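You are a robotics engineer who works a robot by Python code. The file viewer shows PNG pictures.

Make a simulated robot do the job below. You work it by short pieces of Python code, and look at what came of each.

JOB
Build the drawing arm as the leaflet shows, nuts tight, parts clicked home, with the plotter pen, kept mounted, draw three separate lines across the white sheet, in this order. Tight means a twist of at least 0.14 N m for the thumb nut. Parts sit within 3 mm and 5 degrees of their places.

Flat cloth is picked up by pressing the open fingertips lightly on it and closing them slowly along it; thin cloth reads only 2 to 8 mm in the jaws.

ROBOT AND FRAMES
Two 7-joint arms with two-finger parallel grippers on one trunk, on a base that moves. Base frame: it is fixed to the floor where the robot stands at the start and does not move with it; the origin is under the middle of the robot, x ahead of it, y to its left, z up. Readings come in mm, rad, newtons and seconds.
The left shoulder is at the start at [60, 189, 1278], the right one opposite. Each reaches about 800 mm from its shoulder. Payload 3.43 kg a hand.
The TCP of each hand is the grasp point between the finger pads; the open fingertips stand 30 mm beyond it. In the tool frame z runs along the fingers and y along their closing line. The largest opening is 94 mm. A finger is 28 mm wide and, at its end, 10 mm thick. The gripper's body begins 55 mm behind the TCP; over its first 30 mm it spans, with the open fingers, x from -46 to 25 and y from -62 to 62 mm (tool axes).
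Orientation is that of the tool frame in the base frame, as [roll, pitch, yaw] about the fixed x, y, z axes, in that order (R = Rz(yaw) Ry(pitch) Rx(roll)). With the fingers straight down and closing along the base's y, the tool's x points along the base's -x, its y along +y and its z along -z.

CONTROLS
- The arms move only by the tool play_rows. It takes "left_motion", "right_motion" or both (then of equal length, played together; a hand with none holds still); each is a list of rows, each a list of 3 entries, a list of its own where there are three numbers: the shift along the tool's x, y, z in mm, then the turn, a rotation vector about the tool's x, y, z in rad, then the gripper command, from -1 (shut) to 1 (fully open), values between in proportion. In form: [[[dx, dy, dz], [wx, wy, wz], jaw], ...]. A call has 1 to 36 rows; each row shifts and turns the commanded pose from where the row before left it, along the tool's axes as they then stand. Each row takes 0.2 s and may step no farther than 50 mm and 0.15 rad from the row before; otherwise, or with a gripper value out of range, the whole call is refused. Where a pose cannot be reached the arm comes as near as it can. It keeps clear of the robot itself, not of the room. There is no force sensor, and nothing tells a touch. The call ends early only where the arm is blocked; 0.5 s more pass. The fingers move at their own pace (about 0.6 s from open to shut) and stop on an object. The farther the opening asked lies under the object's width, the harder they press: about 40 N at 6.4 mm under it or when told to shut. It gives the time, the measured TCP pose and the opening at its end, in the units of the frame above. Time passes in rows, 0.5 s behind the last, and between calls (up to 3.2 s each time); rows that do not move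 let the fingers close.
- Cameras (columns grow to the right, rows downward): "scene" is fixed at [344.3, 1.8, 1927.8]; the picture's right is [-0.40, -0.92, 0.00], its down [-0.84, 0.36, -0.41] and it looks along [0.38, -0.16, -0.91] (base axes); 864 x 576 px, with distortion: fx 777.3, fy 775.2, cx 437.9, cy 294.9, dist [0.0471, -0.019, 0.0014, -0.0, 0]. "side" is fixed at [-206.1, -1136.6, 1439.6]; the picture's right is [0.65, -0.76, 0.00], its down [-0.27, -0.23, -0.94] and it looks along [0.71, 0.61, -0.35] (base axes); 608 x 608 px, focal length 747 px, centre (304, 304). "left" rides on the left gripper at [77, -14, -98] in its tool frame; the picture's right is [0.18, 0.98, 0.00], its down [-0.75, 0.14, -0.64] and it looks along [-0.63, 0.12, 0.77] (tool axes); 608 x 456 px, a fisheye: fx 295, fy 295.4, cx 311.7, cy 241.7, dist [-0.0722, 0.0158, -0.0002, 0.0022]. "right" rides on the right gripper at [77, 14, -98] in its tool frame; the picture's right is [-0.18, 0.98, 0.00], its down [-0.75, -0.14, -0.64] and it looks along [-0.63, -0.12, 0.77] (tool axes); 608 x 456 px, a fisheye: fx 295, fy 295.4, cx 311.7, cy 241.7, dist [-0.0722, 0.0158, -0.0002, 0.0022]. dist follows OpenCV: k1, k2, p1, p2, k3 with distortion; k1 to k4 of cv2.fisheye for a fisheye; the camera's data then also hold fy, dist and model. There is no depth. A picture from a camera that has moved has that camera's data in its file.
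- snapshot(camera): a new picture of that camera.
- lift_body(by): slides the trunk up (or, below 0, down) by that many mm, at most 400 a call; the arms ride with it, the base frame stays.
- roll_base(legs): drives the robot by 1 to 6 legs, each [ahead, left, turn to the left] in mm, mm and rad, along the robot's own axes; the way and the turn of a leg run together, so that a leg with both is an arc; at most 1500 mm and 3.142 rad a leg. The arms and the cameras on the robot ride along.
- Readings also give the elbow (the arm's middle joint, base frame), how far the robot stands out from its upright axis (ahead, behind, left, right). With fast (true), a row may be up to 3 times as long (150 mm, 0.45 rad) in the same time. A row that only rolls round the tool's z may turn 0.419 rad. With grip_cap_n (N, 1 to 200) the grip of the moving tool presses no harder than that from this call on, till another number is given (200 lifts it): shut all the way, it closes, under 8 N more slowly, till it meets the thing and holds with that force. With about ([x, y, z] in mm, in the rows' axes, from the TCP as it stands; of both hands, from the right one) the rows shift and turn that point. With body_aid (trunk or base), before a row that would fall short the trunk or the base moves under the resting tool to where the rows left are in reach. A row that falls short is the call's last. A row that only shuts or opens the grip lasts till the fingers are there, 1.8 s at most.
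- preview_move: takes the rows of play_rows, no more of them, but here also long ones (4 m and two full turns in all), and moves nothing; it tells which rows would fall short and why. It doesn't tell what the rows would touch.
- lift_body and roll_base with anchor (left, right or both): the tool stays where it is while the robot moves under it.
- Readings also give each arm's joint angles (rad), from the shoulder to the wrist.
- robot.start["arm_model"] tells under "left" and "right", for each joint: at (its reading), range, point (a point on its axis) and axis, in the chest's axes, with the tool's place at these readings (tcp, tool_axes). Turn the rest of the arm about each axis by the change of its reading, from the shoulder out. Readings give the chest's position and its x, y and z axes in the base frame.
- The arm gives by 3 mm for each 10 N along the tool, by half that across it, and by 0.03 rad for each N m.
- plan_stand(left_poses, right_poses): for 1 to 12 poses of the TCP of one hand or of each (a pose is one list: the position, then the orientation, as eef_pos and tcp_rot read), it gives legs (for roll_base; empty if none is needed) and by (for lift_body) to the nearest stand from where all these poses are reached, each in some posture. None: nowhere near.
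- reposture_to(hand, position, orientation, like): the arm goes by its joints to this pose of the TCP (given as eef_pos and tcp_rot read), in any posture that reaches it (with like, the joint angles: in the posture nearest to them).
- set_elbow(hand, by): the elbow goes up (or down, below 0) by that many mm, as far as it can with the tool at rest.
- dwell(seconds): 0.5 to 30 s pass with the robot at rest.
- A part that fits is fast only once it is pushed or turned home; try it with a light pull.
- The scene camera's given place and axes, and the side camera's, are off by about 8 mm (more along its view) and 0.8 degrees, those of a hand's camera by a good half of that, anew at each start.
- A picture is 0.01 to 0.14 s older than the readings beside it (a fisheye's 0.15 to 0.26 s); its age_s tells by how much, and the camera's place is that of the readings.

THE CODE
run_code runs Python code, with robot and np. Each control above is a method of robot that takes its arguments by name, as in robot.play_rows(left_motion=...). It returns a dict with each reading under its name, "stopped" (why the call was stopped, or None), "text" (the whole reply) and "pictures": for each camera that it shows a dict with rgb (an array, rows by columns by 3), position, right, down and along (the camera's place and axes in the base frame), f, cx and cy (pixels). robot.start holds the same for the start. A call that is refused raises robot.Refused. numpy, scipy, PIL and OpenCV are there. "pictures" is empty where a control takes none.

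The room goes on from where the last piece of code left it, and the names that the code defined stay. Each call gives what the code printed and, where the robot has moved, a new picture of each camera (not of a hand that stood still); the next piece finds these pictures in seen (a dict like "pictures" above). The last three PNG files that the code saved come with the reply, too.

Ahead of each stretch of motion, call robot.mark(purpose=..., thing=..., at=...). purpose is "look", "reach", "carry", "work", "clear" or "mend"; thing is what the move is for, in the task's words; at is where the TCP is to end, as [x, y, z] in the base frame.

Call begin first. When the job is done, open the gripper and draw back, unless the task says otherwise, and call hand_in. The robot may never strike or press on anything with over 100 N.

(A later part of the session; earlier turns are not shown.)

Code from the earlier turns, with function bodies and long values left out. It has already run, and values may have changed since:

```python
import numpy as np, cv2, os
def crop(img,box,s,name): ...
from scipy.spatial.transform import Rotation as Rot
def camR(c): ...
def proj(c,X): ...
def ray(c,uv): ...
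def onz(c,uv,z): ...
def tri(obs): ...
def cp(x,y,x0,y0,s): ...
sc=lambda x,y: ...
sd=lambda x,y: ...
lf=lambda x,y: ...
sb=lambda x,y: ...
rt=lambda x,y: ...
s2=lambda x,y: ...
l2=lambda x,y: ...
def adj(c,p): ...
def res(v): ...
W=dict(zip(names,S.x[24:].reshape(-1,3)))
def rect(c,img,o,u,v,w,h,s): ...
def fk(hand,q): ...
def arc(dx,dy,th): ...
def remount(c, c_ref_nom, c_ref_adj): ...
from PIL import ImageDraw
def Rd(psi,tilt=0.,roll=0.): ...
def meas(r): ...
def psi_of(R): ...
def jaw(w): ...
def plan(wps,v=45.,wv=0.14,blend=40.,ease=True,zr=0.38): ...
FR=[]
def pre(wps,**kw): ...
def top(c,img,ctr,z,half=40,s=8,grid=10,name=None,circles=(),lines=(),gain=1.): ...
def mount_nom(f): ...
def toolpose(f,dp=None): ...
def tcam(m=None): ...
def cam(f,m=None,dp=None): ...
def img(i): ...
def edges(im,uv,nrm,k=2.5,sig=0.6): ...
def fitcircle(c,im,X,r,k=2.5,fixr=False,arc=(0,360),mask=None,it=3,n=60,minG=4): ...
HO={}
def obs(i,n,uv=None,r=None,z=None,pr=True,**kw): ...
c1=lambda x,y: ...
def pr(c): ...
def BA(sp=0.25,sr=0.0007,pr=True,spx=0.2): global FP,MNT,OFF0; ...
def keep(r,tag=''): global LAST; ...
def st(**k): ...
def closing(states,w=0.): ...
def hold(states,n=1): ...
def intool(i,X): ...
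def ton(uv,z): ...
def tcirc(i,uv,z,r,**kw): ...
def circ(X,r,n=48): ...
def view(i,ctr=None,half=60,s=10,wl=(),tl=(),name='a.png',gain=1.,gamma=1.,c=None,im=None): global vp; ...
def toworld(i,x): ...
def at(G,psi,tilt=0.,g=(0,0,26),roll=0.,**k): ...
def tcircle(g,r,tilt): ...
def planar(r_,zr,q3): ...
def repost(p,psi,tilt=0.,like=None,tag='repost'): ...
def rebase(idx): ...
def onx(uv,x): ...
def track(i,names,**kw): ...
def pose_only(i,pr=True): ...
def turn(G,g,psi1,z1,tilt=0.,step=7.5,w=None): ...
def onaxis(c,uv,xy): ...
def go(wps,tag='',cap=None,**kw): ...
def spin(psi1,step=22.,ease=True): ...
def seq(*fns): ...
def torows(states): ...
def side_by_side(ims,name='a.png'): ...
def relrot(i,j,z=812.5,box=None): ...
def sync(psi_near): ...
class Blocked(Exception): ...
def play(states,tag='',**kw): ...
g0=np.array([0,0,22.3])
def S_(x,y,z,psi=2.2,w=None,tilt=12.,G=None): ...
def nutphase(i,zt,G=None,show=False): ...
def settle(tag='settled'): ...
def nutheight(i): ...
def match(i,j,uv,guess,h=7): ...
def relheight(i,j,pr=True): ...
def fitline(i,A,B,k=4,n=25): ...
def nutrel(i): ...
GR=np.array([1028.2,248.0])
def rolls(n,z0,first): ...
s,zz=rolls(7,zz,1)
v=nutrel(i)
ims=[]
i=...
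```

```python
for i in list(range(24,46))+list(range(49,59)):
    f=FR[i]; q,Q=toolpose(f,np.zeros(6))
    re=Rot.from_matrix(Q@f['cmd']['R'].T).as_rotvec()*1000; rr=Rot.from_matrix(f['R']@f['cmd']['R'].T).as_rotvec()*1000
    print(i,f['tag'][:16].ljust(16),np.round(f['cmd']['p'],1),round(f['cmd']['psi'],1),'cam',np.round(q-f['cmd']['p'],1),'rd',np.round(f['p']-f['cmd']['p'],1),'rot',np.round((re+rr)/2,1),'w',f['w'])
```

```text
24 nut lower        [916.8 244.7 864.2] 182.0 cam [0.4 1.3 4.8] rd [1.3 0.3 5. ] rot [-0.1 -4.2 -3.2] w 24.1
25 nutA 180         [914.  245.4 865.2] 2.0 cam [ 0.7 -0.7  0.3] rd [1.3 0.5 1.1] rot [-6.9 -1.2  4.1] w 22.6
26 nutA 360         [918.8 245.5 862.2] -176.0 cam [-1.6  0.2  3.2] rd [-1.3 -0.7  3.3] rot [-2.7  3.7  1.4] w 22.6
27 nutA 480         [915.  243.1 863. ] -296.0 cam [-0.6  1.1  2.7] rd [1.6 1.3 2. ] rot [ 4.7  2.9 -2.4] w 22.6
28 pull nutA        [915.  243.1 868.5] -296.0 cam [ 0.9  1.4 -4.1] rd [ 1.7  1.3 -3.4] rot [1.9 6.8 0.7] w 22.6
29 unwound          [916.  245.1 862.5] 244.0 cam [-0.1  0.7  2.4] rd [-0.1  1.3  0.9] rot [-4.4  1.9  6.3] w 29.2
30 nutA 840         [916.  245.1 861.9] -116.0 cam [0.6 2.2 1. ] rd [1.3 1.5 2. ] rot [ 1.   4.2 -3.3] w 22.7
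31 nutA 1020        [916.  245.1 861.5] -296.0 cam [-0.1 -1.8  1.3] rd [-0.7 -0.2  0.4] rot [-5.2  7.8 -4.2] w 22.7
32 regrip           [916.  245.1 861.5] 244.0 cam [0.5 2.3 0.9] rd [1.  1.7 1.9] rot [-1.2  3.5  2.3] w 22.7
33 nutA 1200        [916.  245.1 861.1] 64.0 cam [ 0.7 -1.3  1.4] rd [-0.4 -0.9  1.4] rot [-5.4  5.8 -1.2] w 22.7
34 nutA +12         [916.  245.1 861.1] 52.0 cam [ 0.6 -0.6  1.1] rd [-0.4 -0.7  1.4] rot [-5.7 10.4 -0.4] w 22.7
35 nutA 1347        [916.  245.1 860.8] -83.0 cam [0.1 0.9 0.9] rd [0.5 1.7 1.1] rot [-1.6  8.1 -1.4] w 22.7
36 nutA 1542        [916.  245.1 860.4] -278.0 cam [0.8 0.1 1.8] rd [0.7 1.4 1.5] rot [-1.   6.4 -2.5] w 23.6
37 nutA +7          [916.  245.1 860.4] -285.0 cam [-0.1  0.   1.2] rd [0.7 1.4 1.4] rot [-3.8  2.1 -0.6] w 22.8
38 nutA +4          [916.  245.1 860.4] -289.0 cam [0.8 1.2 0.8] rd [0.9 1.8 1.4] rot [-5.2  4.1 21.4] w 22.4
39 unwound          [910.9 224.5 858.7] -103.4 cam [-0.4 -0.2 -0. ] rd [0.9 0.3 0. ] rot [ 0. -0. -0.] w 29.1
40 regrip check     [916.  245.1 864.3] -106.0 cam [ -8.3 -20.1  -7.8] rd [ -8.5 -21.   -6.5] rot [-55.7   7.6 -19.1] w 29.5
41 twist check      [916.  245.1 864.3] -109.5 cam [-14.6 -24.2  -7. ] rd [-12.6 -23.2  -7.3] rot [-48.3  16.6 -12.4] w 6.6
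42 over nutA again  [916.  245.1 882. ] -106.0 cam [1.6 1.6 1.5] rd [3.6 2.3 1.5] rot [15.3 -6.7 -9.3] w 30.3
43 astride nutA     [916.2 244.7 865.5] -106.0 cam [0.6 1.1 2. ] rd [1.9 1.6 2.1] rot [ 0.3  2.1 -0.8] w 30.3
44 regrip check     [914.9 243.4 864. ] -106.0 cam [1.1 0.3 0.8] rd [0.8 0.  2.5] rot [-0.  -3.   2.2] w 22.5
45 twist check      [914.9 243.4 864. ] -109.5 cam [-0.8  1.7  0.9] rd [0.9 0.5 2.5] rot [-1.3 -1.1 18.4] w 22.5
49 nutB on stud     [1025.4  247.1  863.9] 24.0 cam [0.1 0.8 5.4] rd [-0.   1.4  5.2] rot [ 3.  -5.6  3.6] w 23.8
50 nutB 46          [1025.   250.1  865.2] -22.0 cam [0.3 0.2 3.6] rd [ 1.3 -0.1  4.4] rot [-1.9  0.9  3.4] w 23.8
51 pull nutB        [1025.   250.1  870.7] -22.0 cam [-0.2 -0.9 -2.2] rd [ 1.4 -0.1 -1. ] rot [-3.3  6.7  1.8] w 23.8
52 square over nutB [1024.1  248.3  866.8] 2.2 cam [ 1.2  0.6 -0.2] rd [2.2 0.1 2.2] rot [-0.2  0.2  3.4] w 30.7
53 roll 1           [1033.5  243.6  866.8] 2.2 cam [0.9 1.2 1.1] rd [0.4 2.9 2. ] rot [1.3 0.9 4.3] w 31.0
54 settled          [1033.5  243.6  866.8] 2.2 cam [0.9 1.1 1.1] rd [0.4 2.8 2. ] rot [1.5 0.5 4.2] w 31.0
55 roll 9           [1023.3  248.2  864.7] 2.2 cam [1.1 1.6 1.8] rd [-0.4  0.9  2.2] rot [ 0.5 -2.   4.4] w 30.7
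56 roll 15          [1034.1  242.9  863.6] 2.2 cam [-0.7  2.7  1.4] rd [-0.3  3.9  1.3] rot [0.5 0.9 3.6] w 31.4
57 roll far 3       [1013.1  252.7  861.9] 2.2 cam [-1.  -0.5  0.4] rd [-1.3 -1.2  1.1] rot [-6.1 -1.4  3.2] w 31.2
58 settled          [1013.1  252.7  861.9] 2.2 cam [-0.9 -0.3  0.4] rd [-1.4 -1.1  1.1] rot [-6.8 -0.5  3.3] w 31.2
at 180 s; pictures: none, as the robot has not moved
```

```python
def rolls2(n,z,first):
    out=[]; sg=first
    for k in range(n):
        out+=[S_(sg*10.3,sg*5.3,z),S_(sg*10.3,sg*5.3,z),S_(sg*3.5,sg*5.3,z),S_(-sg*4,sg*5.3,z),S_(-sg*10.3,sg*5.3,z)]; sg=-sg
    return np.array(out)
robot.mark(purpose="work",thing="far thumb nut",at=[1034,243,862])
r=play(hold(rolls2(5,840.,-1)),'roll far 4')
i=len(FR)-1
v=nutrel(i); print(v,(2.16-(v[3:].mean()-.6*v[0]-.4*v[1:3].mean()))/.74)
ims=[]
for i in (54,56,len(FR)-1):
    ims.append(view(i,np.r_[W['studF top'][:2],850],(55,80),5,wl=[np.array([[996,238,859.5],[995.3,257,859.5]]),circ(np.r_[W['studF top'][:2],846],11.6),circ(np.r_[W['studF top'][:2],842.5],11.6),circ(W['shorn'],14)],name=None,gamma=.7))
side_by_side(ims)
```

```text
F59 roll far 4 t=185.8 cmd=[1034.06  242.92  861.81] psi=2.2 camerr=[-1.34  2.61  0.41] readerr=[-1.86  3.58 -1.21] roterr(mrad)=[3.28 2.56 3.32] readrot=[5.45 0.66 3.36] w=31.6 j=[1.869, 0.817, 0.602, 1.422, 0.511, 0.11, -0.791] chestz=1213.9 stopped=None
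[1.73 3.67 3.68 2.58 2.46] 2.9052025804292216
view origin 256 113 scale 5
view origin 255 120 scale 5
view origin 255 124 scale 5
at 186 s; pictures: scene, left, side, a.png
```

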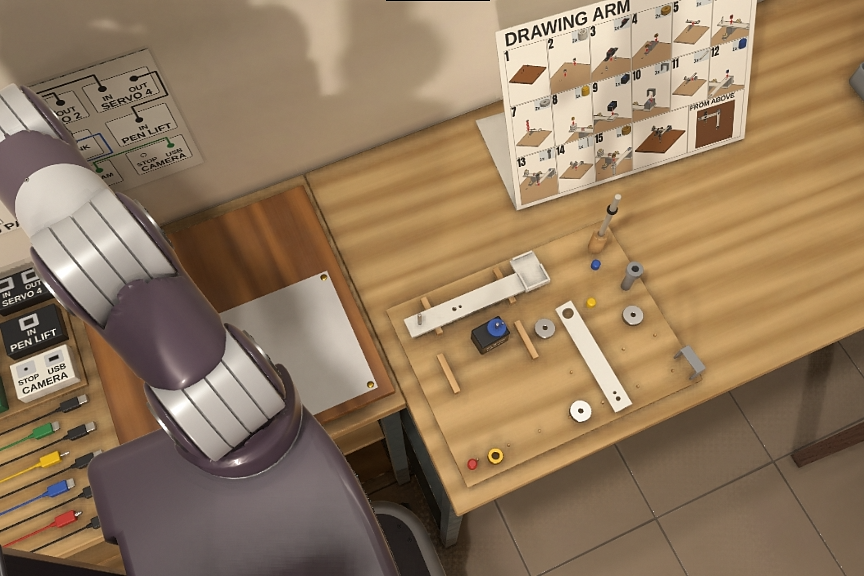

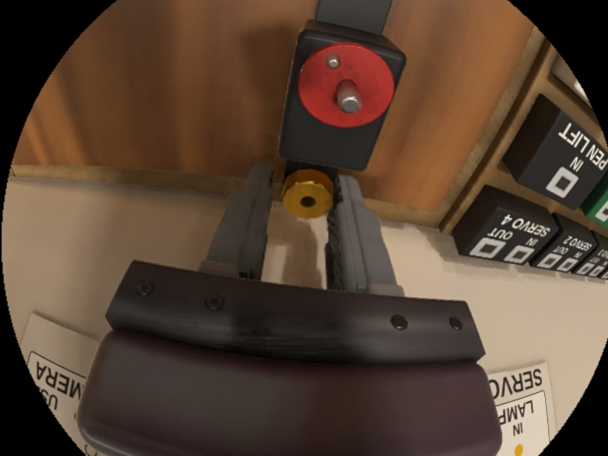

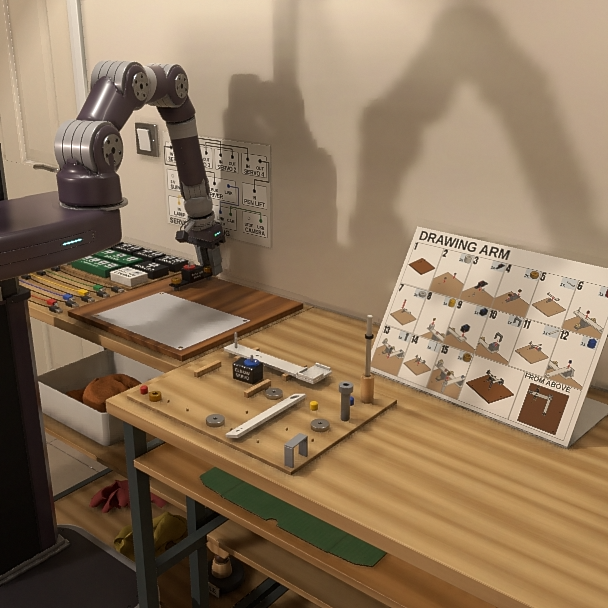

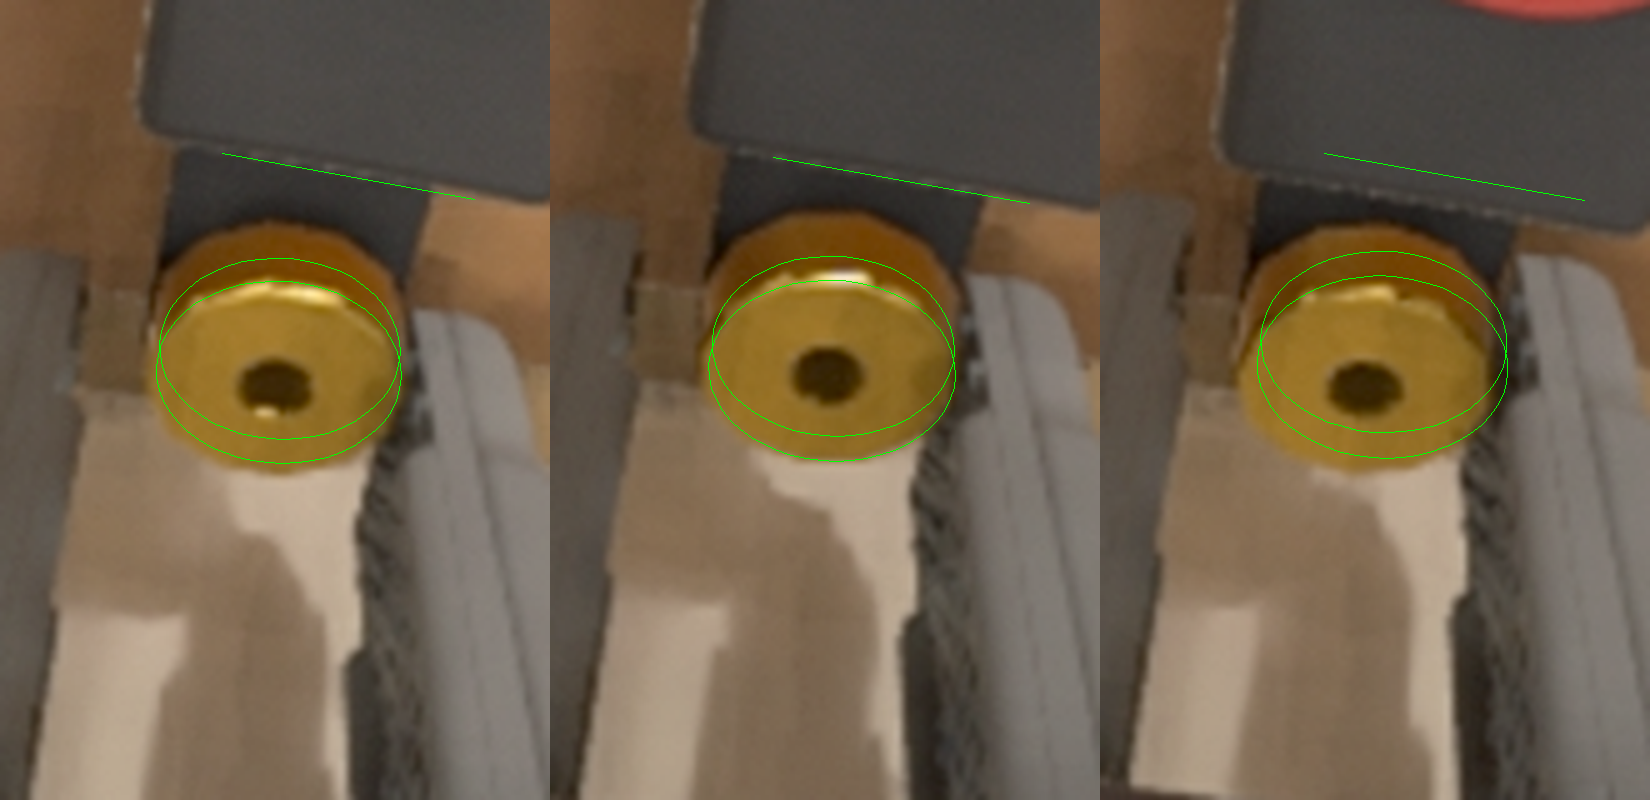

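```python
i=59
FR[i].pop('dp',None)
obs(i,'shorn',uv=(347,84),k=4); obs(i,'shorn',uv=HO[i,'shorn'],k=2); pose_only(i)
def nutrel2(i):
    e1=fitline(i,[996,238,859.5],[995.3,257,859.5],k=3); e2=fitline(i,[1046,300,812.5],[1047,275,812.5]); e3=fitline(i,[1048.5,215,812.5],[1050,180,812.5])
    X=fitcircle(cam(i),img(i),np.r_[W['studF top'][:2],845],3.5,k=4,minG=2)[0]; X=fitcircle(cam(i),img(i),X,3.5,k=2,minG=2)[0]
    Y=fitcircle(cam(i),img(i),X,11.6,k=2,minG=2)[0]
    return np.array([e1,e2,e3,X[0]-W['studF top'][0],Y[0]-W['studF top'][0]])
for j in (52,54,55,56,58,59):
    v=nutrel2(j); print(j,v, 845+(v[3:].mean()-.6*(v[0]+.3)-.4*(v[1:3].mean()-.5))/.74)
ims=[]
for i in (54,56,59):
    ims.append(view(i,np.r_[W['studF top'][:2],856],(55,100),5,wl=[np.array([[996,238,859.5],[995.3,257,859.5]]),circ(np.r_[W['studF top'][:2],846],11.6),circ(np.r_[W['studF top'][:2],842.5],11.6),circ(W['shorn'],14)],name=None,gamma=.7))
side_by_side(ims)
```

```text
59 shorn [966.09 246.05 863.18] r 14.13 e 0.09 ok 1.00 [346.27  87.18]
59 shorn [966.09 246.05 863.18] r 14.12 e 0.12 ok 1.00 [346.27  87.18]
dp [-3.7   0.64 -0.53] true-cmd [-5.04  3.25 -0.12] res [ 0.02 -0.06]
52 [-0.48 -0.11 -0.1   1.92  1.97] 848.0985095772177
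54 [-0.06  0.4   0.49  2.3   1.95] 847.7098276237126
55 [-0.18  0.76  0.62  1.73  1.62] 847.067558028768
56 [0.17 1.07 0.98 1.05 0.81] 845.5940517018757
58 [-0.55  0.23  1.04  0.15  0.29] 845.432761938093
59 [-0.23  0.31  0.2   0.06 -0.06] 845.0722900343949
view origin 255 102 scale 5
view origin 255 109 scale 5
view origin 252 118 scale 5
at 186 s; pictures: a.png
```

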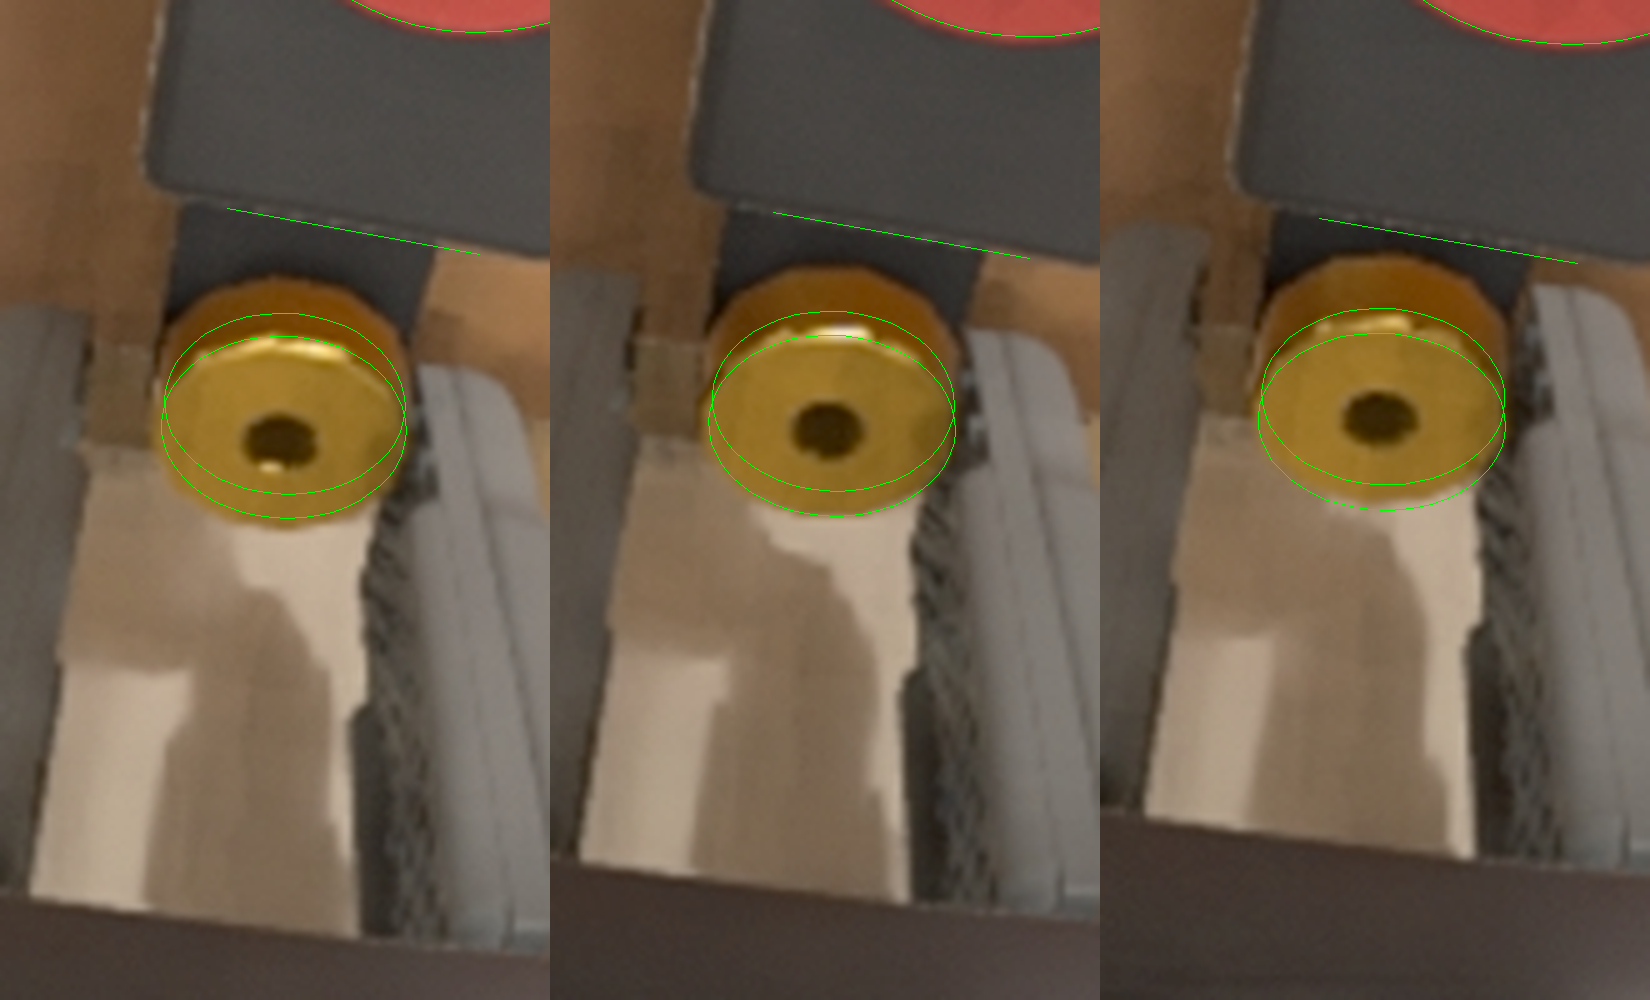

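```python
print(FR[59]['r']['text'][:1500])
print(FR[59]['pic'].get('age_s'),FR[56]['pic'].get('age_s'))
settle(); i=len(FR)-1
obs(i,'shorn',uv=(347,84),k=4); obs(i,'shorn',uv=HO[i,'shorn'],k=2); pose_only(i)
# background features: compare F56 and now, by reprojecting onto table plane
A=top(cam(56,dp=np.zeros(6)),img(56),(1020,290),812.5,half=(70,110),s=4,grid=20)
B=top(cam(i,dp=np.zeros(6)),img(i),(1020,290),812.5,half=(70,110),s=4,grid=20)
side_by_side([A,B])
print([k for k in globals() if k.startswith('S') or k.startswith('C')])
```

```text
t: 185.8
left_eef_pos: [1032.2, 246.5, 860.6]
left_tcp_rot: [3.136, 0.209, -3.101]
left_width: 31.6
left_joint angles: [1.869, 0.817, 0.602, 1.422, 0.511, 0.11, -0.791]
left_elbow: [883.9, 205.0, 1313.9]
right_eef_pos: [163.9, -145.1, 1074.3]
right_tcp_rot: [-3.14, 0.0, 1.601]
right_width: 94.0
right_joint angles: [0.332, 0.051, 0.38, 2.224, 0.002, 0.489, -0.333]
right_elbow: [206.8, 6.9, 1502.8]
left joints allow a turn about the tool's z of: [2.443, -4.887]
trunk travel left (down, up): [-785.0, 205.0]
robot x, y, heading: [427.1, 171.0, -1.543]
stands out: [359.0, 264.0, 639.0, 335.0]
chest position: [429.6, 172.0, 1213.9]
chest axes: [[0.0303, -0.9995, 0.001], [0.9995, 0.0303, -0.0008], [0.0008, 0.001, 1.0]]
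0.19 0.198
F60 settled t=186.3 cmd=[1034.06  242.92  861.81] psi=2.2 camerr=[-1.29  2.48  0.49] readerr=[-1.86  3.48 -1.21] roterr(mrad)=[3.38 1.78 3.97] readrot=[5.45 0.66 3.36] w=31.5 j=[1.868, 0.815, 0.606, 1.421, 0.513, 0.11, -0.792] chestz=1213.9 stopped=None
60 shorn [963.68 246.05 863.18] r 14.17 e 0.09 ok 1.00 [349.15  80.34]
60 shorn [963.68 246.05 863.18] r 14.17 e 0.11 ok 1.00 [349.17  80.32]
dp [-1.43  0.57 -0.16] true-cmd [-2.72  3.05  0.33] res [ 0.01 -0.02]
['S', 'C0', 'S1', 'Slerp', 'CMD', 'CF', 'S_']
at 186 s; pictures: scene, side, a.png
```

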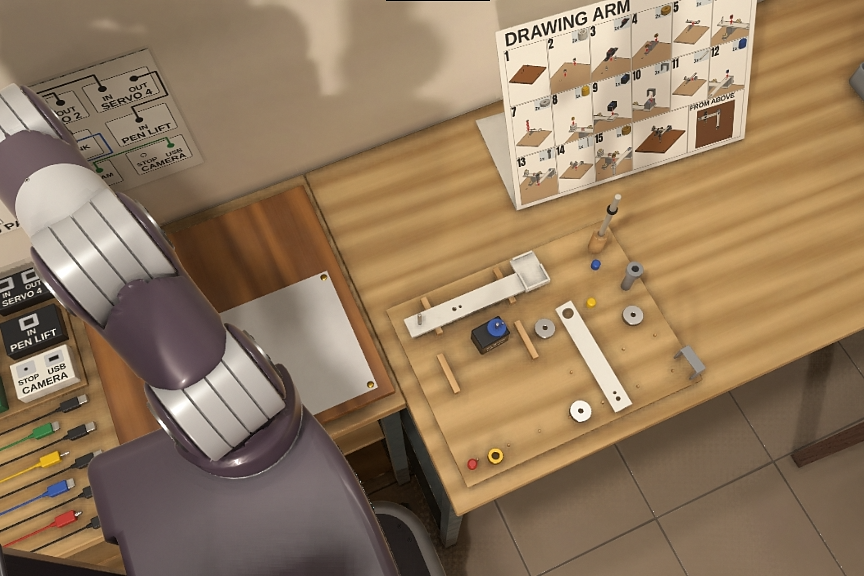

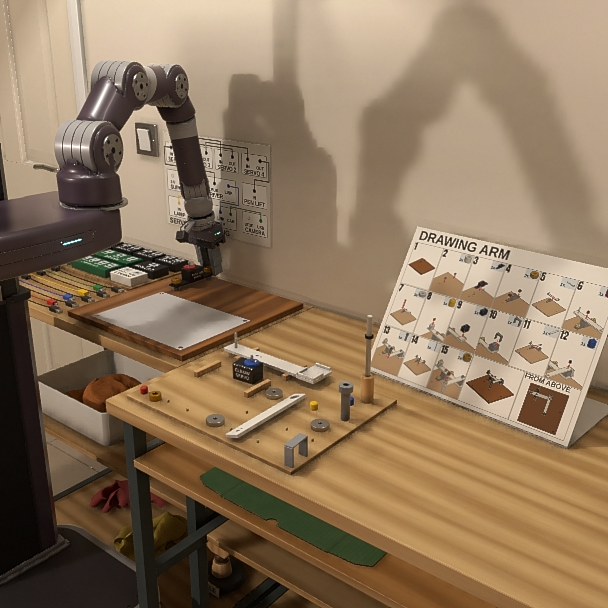

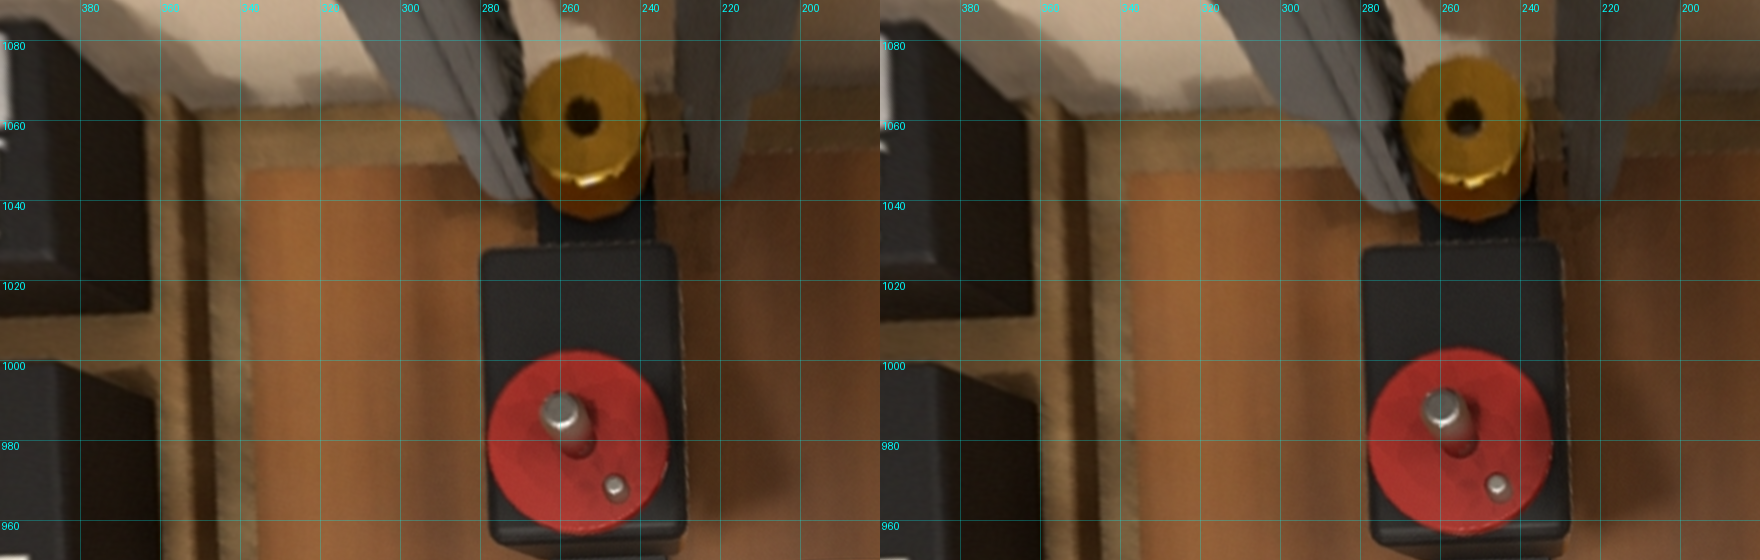

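```python
i=60
v=nutrel2(i); print(v, 845+(v[3:].mean()-.6*(v[0]+.3)-.4*(v[1:3].mean()-.5))/.74)
c=W['studF top'][:2]
A=top(cam(i),img(i),c,844.8,half=20,s=20,grid=0,circles=[(c[0],c[1],12)],gain=1.5)
B=top(cam(i),img(i),c,830,half=20,s=20,grid=0,circles=[(c[0],c[1],12)],gain=1.8)
side_by_side([A,B])
```

```text
[0.06 0.41 0.4  0.51 0.18] 845.2318046487983
at 186 s; pictures: a.png
```

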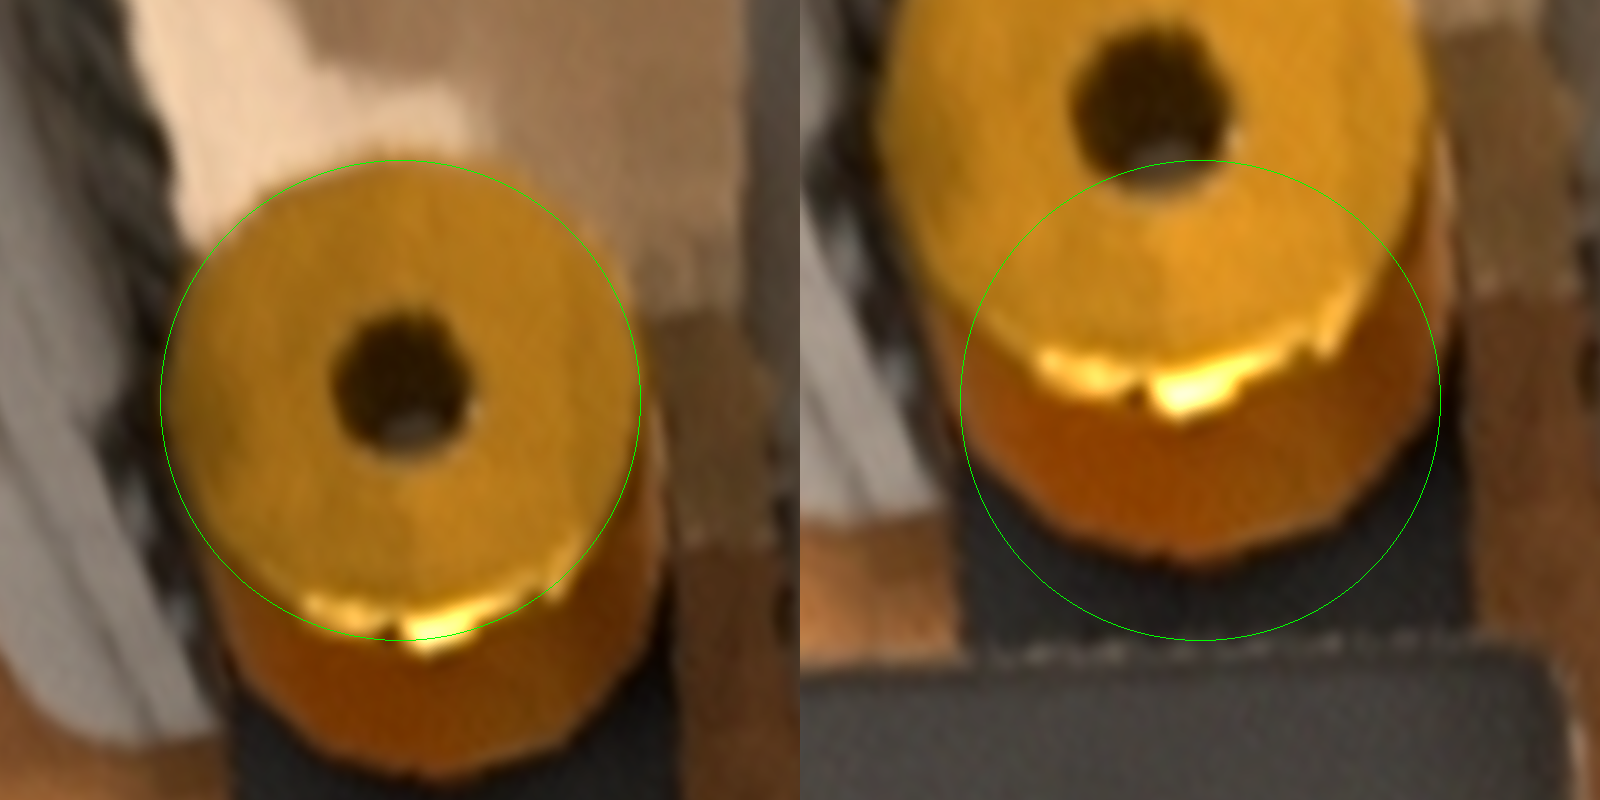

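```python
robot.mark(purpose="work",thing="far thumb nut",at=[1024,247,864])
s=np.array([S_(8,-1,840.5,psi=4),S_(4,0,841.3,psi=10),S_(1,0,842,psi=16),S_(0,0,842,psi=19)])
s=closing(hold(s))
r=play(hold(s,2),'grip nutB',grip_cap_n=30)
r=play(hold(turn(GR,g0,14.5,842,tilt=12,step=2.5),2),'twist nutB 4.5')
view(len(FR)-1,np.r_[W['studF top'][:2],843],(90,70),6)
```

```text
F61 grip nutB t=188.4 cmd=[1023.82  246.49  863.81] psi=19.0 camerr=[-1.46  0.72  0.48] readerr=[ 0.28  0.51 -0.11] roterr(mrad)=[-2.58  1.21  3.47] readrot=[-2.21 -1.36  3.44] w=23.2 j=[1.852, 0.974, 0.251, 1.71, 0.525, -0.007, -0.501] chestz=1212.1 stopped=None
F62 twist nutB 4.5 t=189.4 cmd=[1023.71  246.84  863.81] psi=14.5 camerr=[-1.81  0.72 -0.06] readerr=[ 0.39  0.66 -0.11] roterr(mrad)=[-3.02  5.05  0.49] readrot=[-2.37  2.94  1.19] w=23.2 j=[1.862, 0.897, 0.405, 1.607, 0.501, 0.031, -0.565] chestz=1212.1 stopped=None
view origin 209 135 scale 6
at 189 s; pictures: scene, left, side, a.png
```

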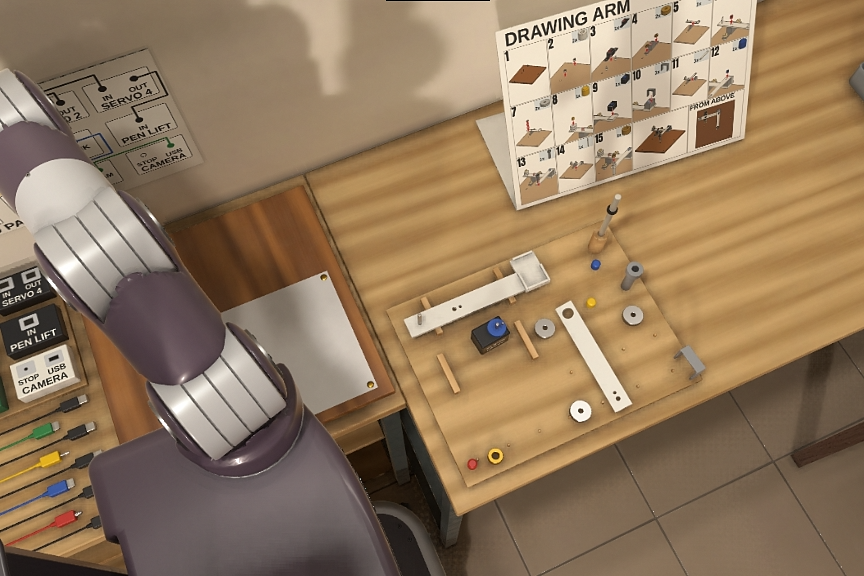

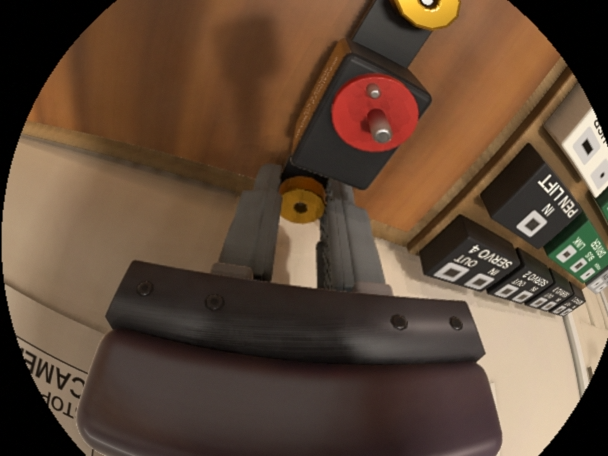

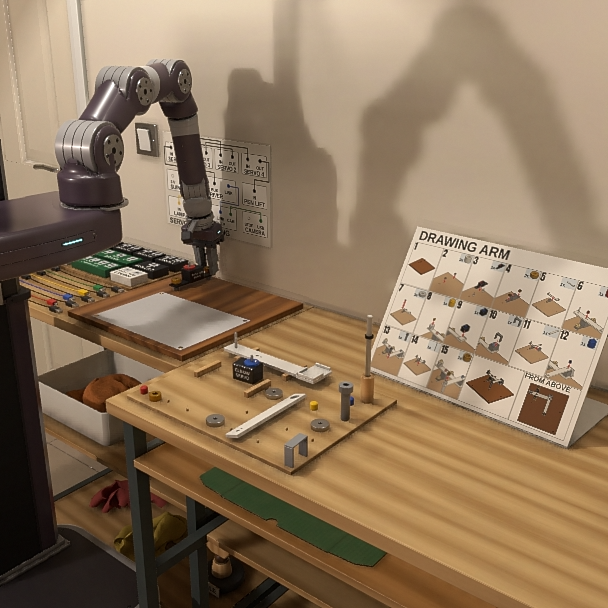

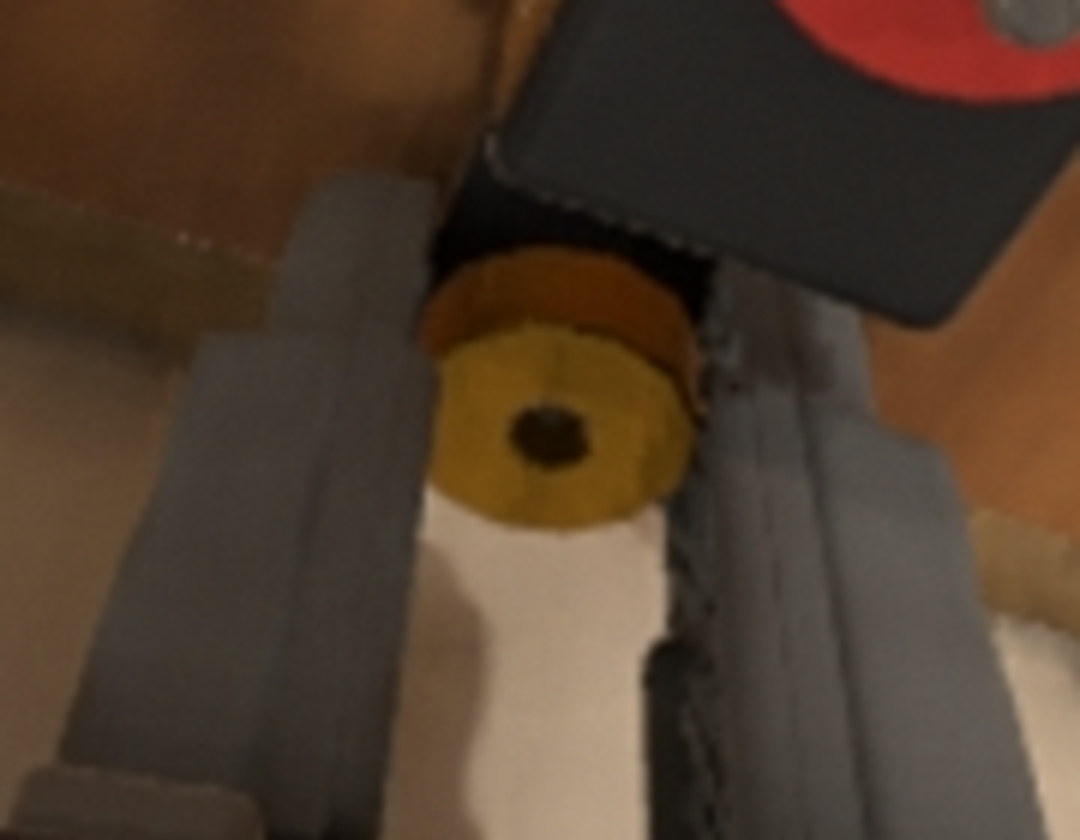

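```python
ims=[]
for i in (24,25,26,27,30,33,36,44,49,50,52,61,62):
    ims.append(view(i,(303,203),(28,28),5,name=None,gamma=.7))
from PIL import Image
Wd=ims[0].size[0]; M=Image.new('RGB',(Wd*5,Wd*3))
for k,I in enumerate(ims): M.paste(I,((k%5)*Wd,(k//5)*Wd))
M.save('a.png')
```

```text
view origin 275 175 scale 5
view origin 275 175 scale 5
view origin 275 175 scale 5
view origin 275 175 scale 5
view origin 275 175 scale 5
view origin 275 175 scale 5
view origin 275 175 scale 5
view origin 275 175 scale 5
view origin 275 175 scale 5
view origin 275 175 scale 5
view origin 275 175 scale 5
view origin 275 175 scale 5
view origin 275 175 scale 5
at 189 s; pictures: a.png
```

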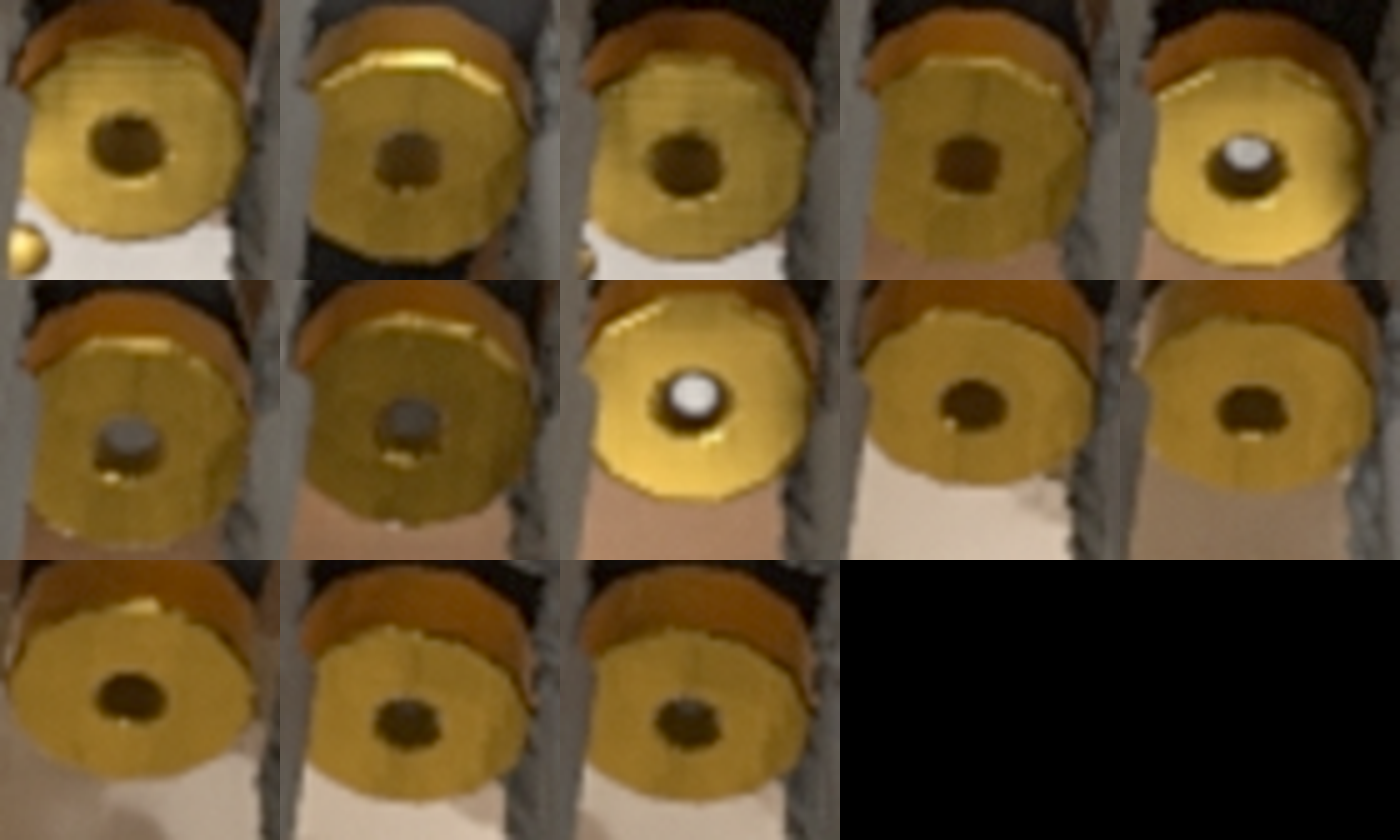

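```python
ims=[]; 
for i in (28,29,30,31,32,33,35,36,43,44,58,60,61,62):
    nm='studN top' if i<46 else 'studF top'
    c=cam(i); z=844
    X=fitcircle(c,img(i),np.r_[W[nm][:2],z],11.6,k=6,minG=2)[0]
    X,rr,e,ok=fitcircle(c,img(i),X,11.6,k=2,minG=2)
    d=X-np.array(c['position']); sl=np.linalg.norm(d[:2])/-d[2]; u=np.r_[d[:2]/np.linalg.norm(d[:2]),0]; v=np.array([u[1],-u[0],0])
    a=rect(c,img(i),X+7*u-7*v,v,-u,14,14,20); a=np.clip(255*(a/255.)**.6,0,255).astype(np.uint8)
    I=Image.fromarray(a); dr=ImageDraw.Draw(I); dr.text((2,2),f'{i} sl {sl:.2f} r {rr:.2f}',fill=(255,255,255))
    for k in range(-5,6): dr.line([(0,140+20*k),(12 if k else 280,140+20*k)],fill=(0,255,255))
    ims.append(I); print(i,FR[i]['tag'],X,rr,sl)
M=Image.new('RGB',(280*5,280*3))
for k,I in enumerate(ims): M.paste(I,((k%5)*280,(k//5)*280))
M.save('a.png')
```

```text
28 pull nutA [916.67 246.54 844.  ] 11.895474509990246 0.6618401928059745
29 unwound [915.75 243.84 844.  ] 11.700262567264723 0.6549300868502409
30 nutA 840 [915.6  244.67 844.  ] 11.036886320555052 0.6678163851281925
31 nutA 1020 [916.56 245.48 844.  ] 11.922313903232384 0.6551648797564323
32 regrip [915.75 245.17 844.  ] 10.935521424732109 0.6716274546117909
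33 nutA 1200 [916.81 245.19 844.  ] 11.881685036259158 0.6493322609133625
35 nutA 1347 [916.04 244.48 844.  ] 11.57631145065888 0.6622868713316873
36 nutA 1542 [916.66 244.35 844.  ] 12.161042491322243 0.6404476771361001
43 astride nutA [915.5  245.21 844.  ] 11.344220598966064 0.6274997863501985
44 regrip check [916.29 245.62 844.  ] 11.234483814606785 0.6183316936730627
58 settled [1029.81  248.92  844.  ] 11.840706467032467 1.132778403791497
60 settled [1029.5   249.09  844.  ] 12.031687725419857 0.9417192353583785
61 grip nutB [1029.64  249.89  844.  ] 11.832697364030997 1.0079402371576838
62 twist nutB 4.5 [1028.72  249.39  844.  ] 11.759975336527651 1.0000356605904739
at 189 s; pictures: a.png
```

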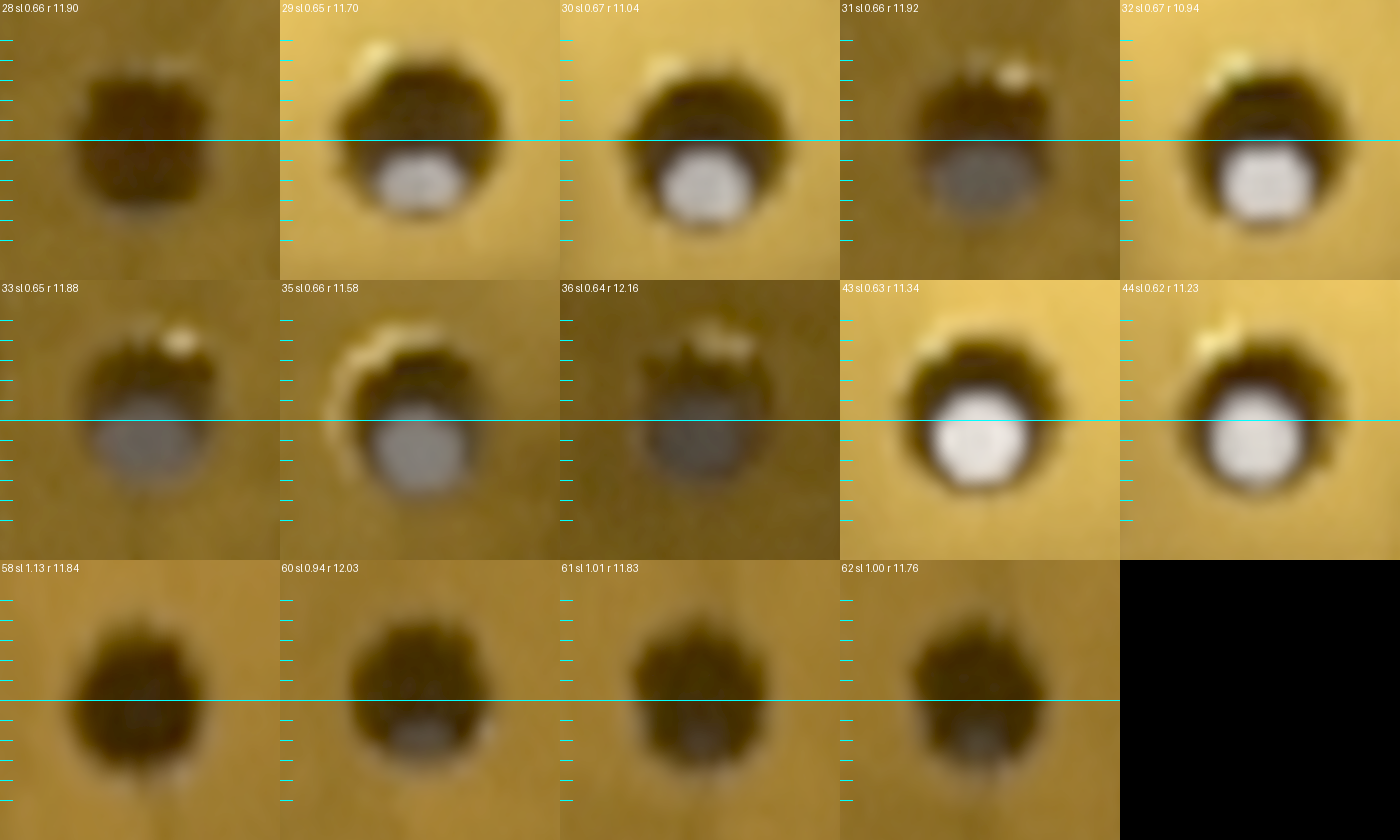

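```python
robot.mark(purpose="work",thing="far thumb nut",at=[1034,243,865])
s=seq(lambda:turn(GR,g0,2.2,842,tilt=12,step=7),lambda:np.array([st(w=30.5)]),lambda:np.array([S_(5,0,843.3,w=30.5),S_(10.3,0,843.3,w=30.5)]),lambda:rolls2(6,843.3,1))
r=play(hold(s),'roll far 5',grip_cap_n=20)
def borepic(idx):
    ims=[]
    for i in idx:
        c=cam(i); z=844
        X=fitcircle(c,img(i),np.r_[W['studF top'][:2],z],11.6,k=6,minG=2)[0]
        X,rr,e,ok=fitcircle(c,img(i),X,11.6,k=2,minG=2)
        d=X-np.array(c['position']); sl=np.linalg.norm(d[:2])/-d[2]; u=np.r_[d[:2]/np.linalg.norm(d[:2]),0]; v=np.array([u[1],-u[0],0])
        a=rect(c,img(i),X+14*u-14*v,v,-u,28,28,20); a=np.clip(255*(a/255.)**.6,0,255).astype(np.uint8)
        I=Image.fromarray(a); dr=ImageDraw.Draw(I); dr.text((2,2),f'{i} sl {sl:.2f} r {rr:.2f}',fill=(255,255,255))
        ims.append(I)
    side_by_side(ims)
borepic([60,len(FR)-1])
```

```text
F63 roll far 5 t=197.1 cmd=[1034.06  242.92  865.11] psi=2.2 camerr=[-2.79  2.21 -0.7 ] readerr=[-2.76  2.48  0.59] roterr(mrad)=[-2.19  3.8   0.52] readrot=[-1.61  1.38  0.87] w=31.2 j=[1.869, 0.803, 0.609, 1.422, 0.506, 0.122, -0.785] chestz=1213.5 stopped=None
at 197 s; pictures: scene, left, side, a.png
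```

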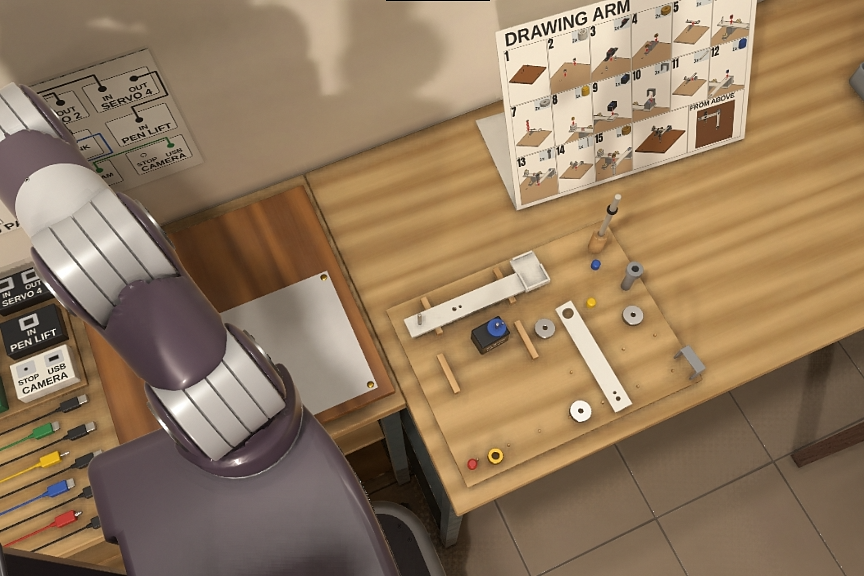

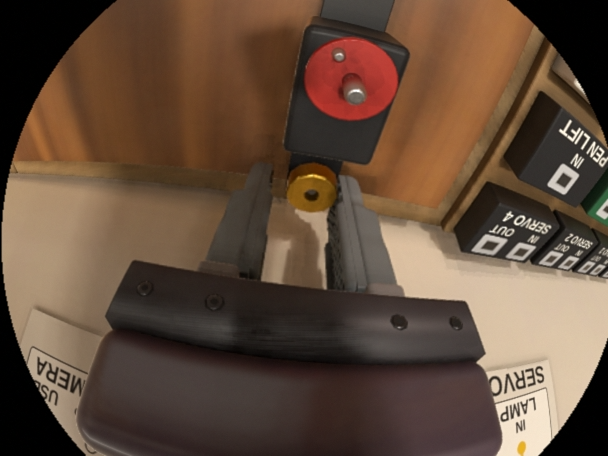

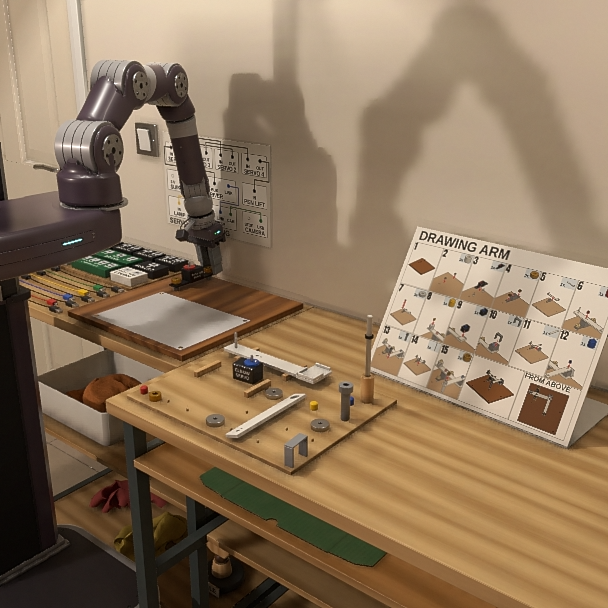

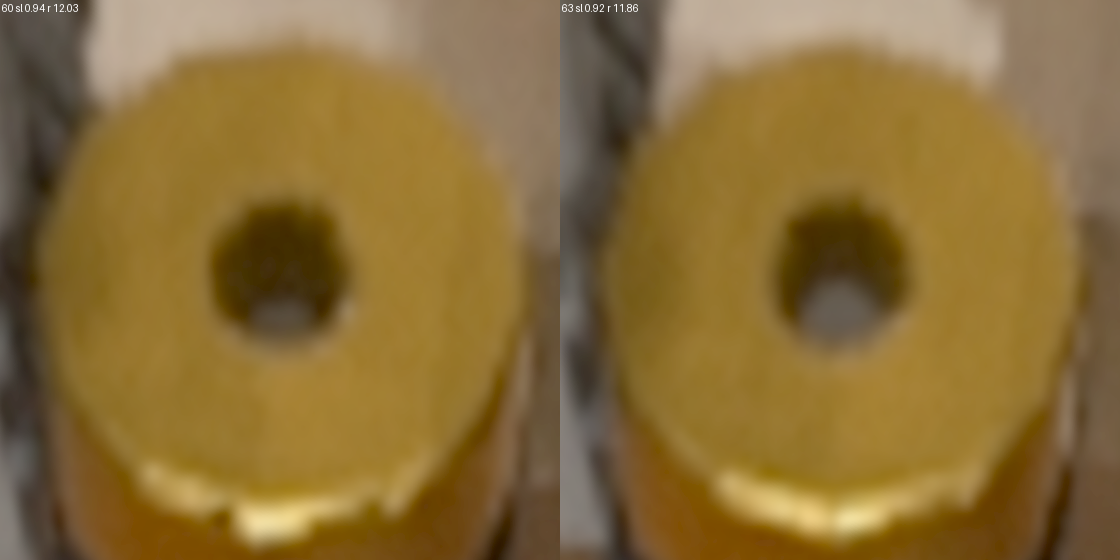

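```python
robot.mark(purpose="work",thing="far thumb nut",at=[1025,248,865])
GR=np.array([1029.5,248.2])
s=np.vstack([rolls2(5,843.,1),[S_(-9,0,843),S_(-3,0,843),S_(0,0,843)]])
r=play(hold(s,2),'roll far 6')
borepic([63,len(FR)-1])
```

```text
F64 roll far 6 t=203.2 cmd=[1024.87  248.02  864.81] psi=2.2 camerr=[-1.07  1.79  1.46] readerr=[ 0.23  1.18 -0.31] roterr(mrad)=[1.48 1.74 2.49] readrot=[1.46 2.5  1.52] w=30.8 j=[1.887, 0.799, 0.606, 1.452, 0.632, 0.103, -0.927] chestz=1213.4 stopped=None
at 203 s; pictures: scene, left, side, a.png
```

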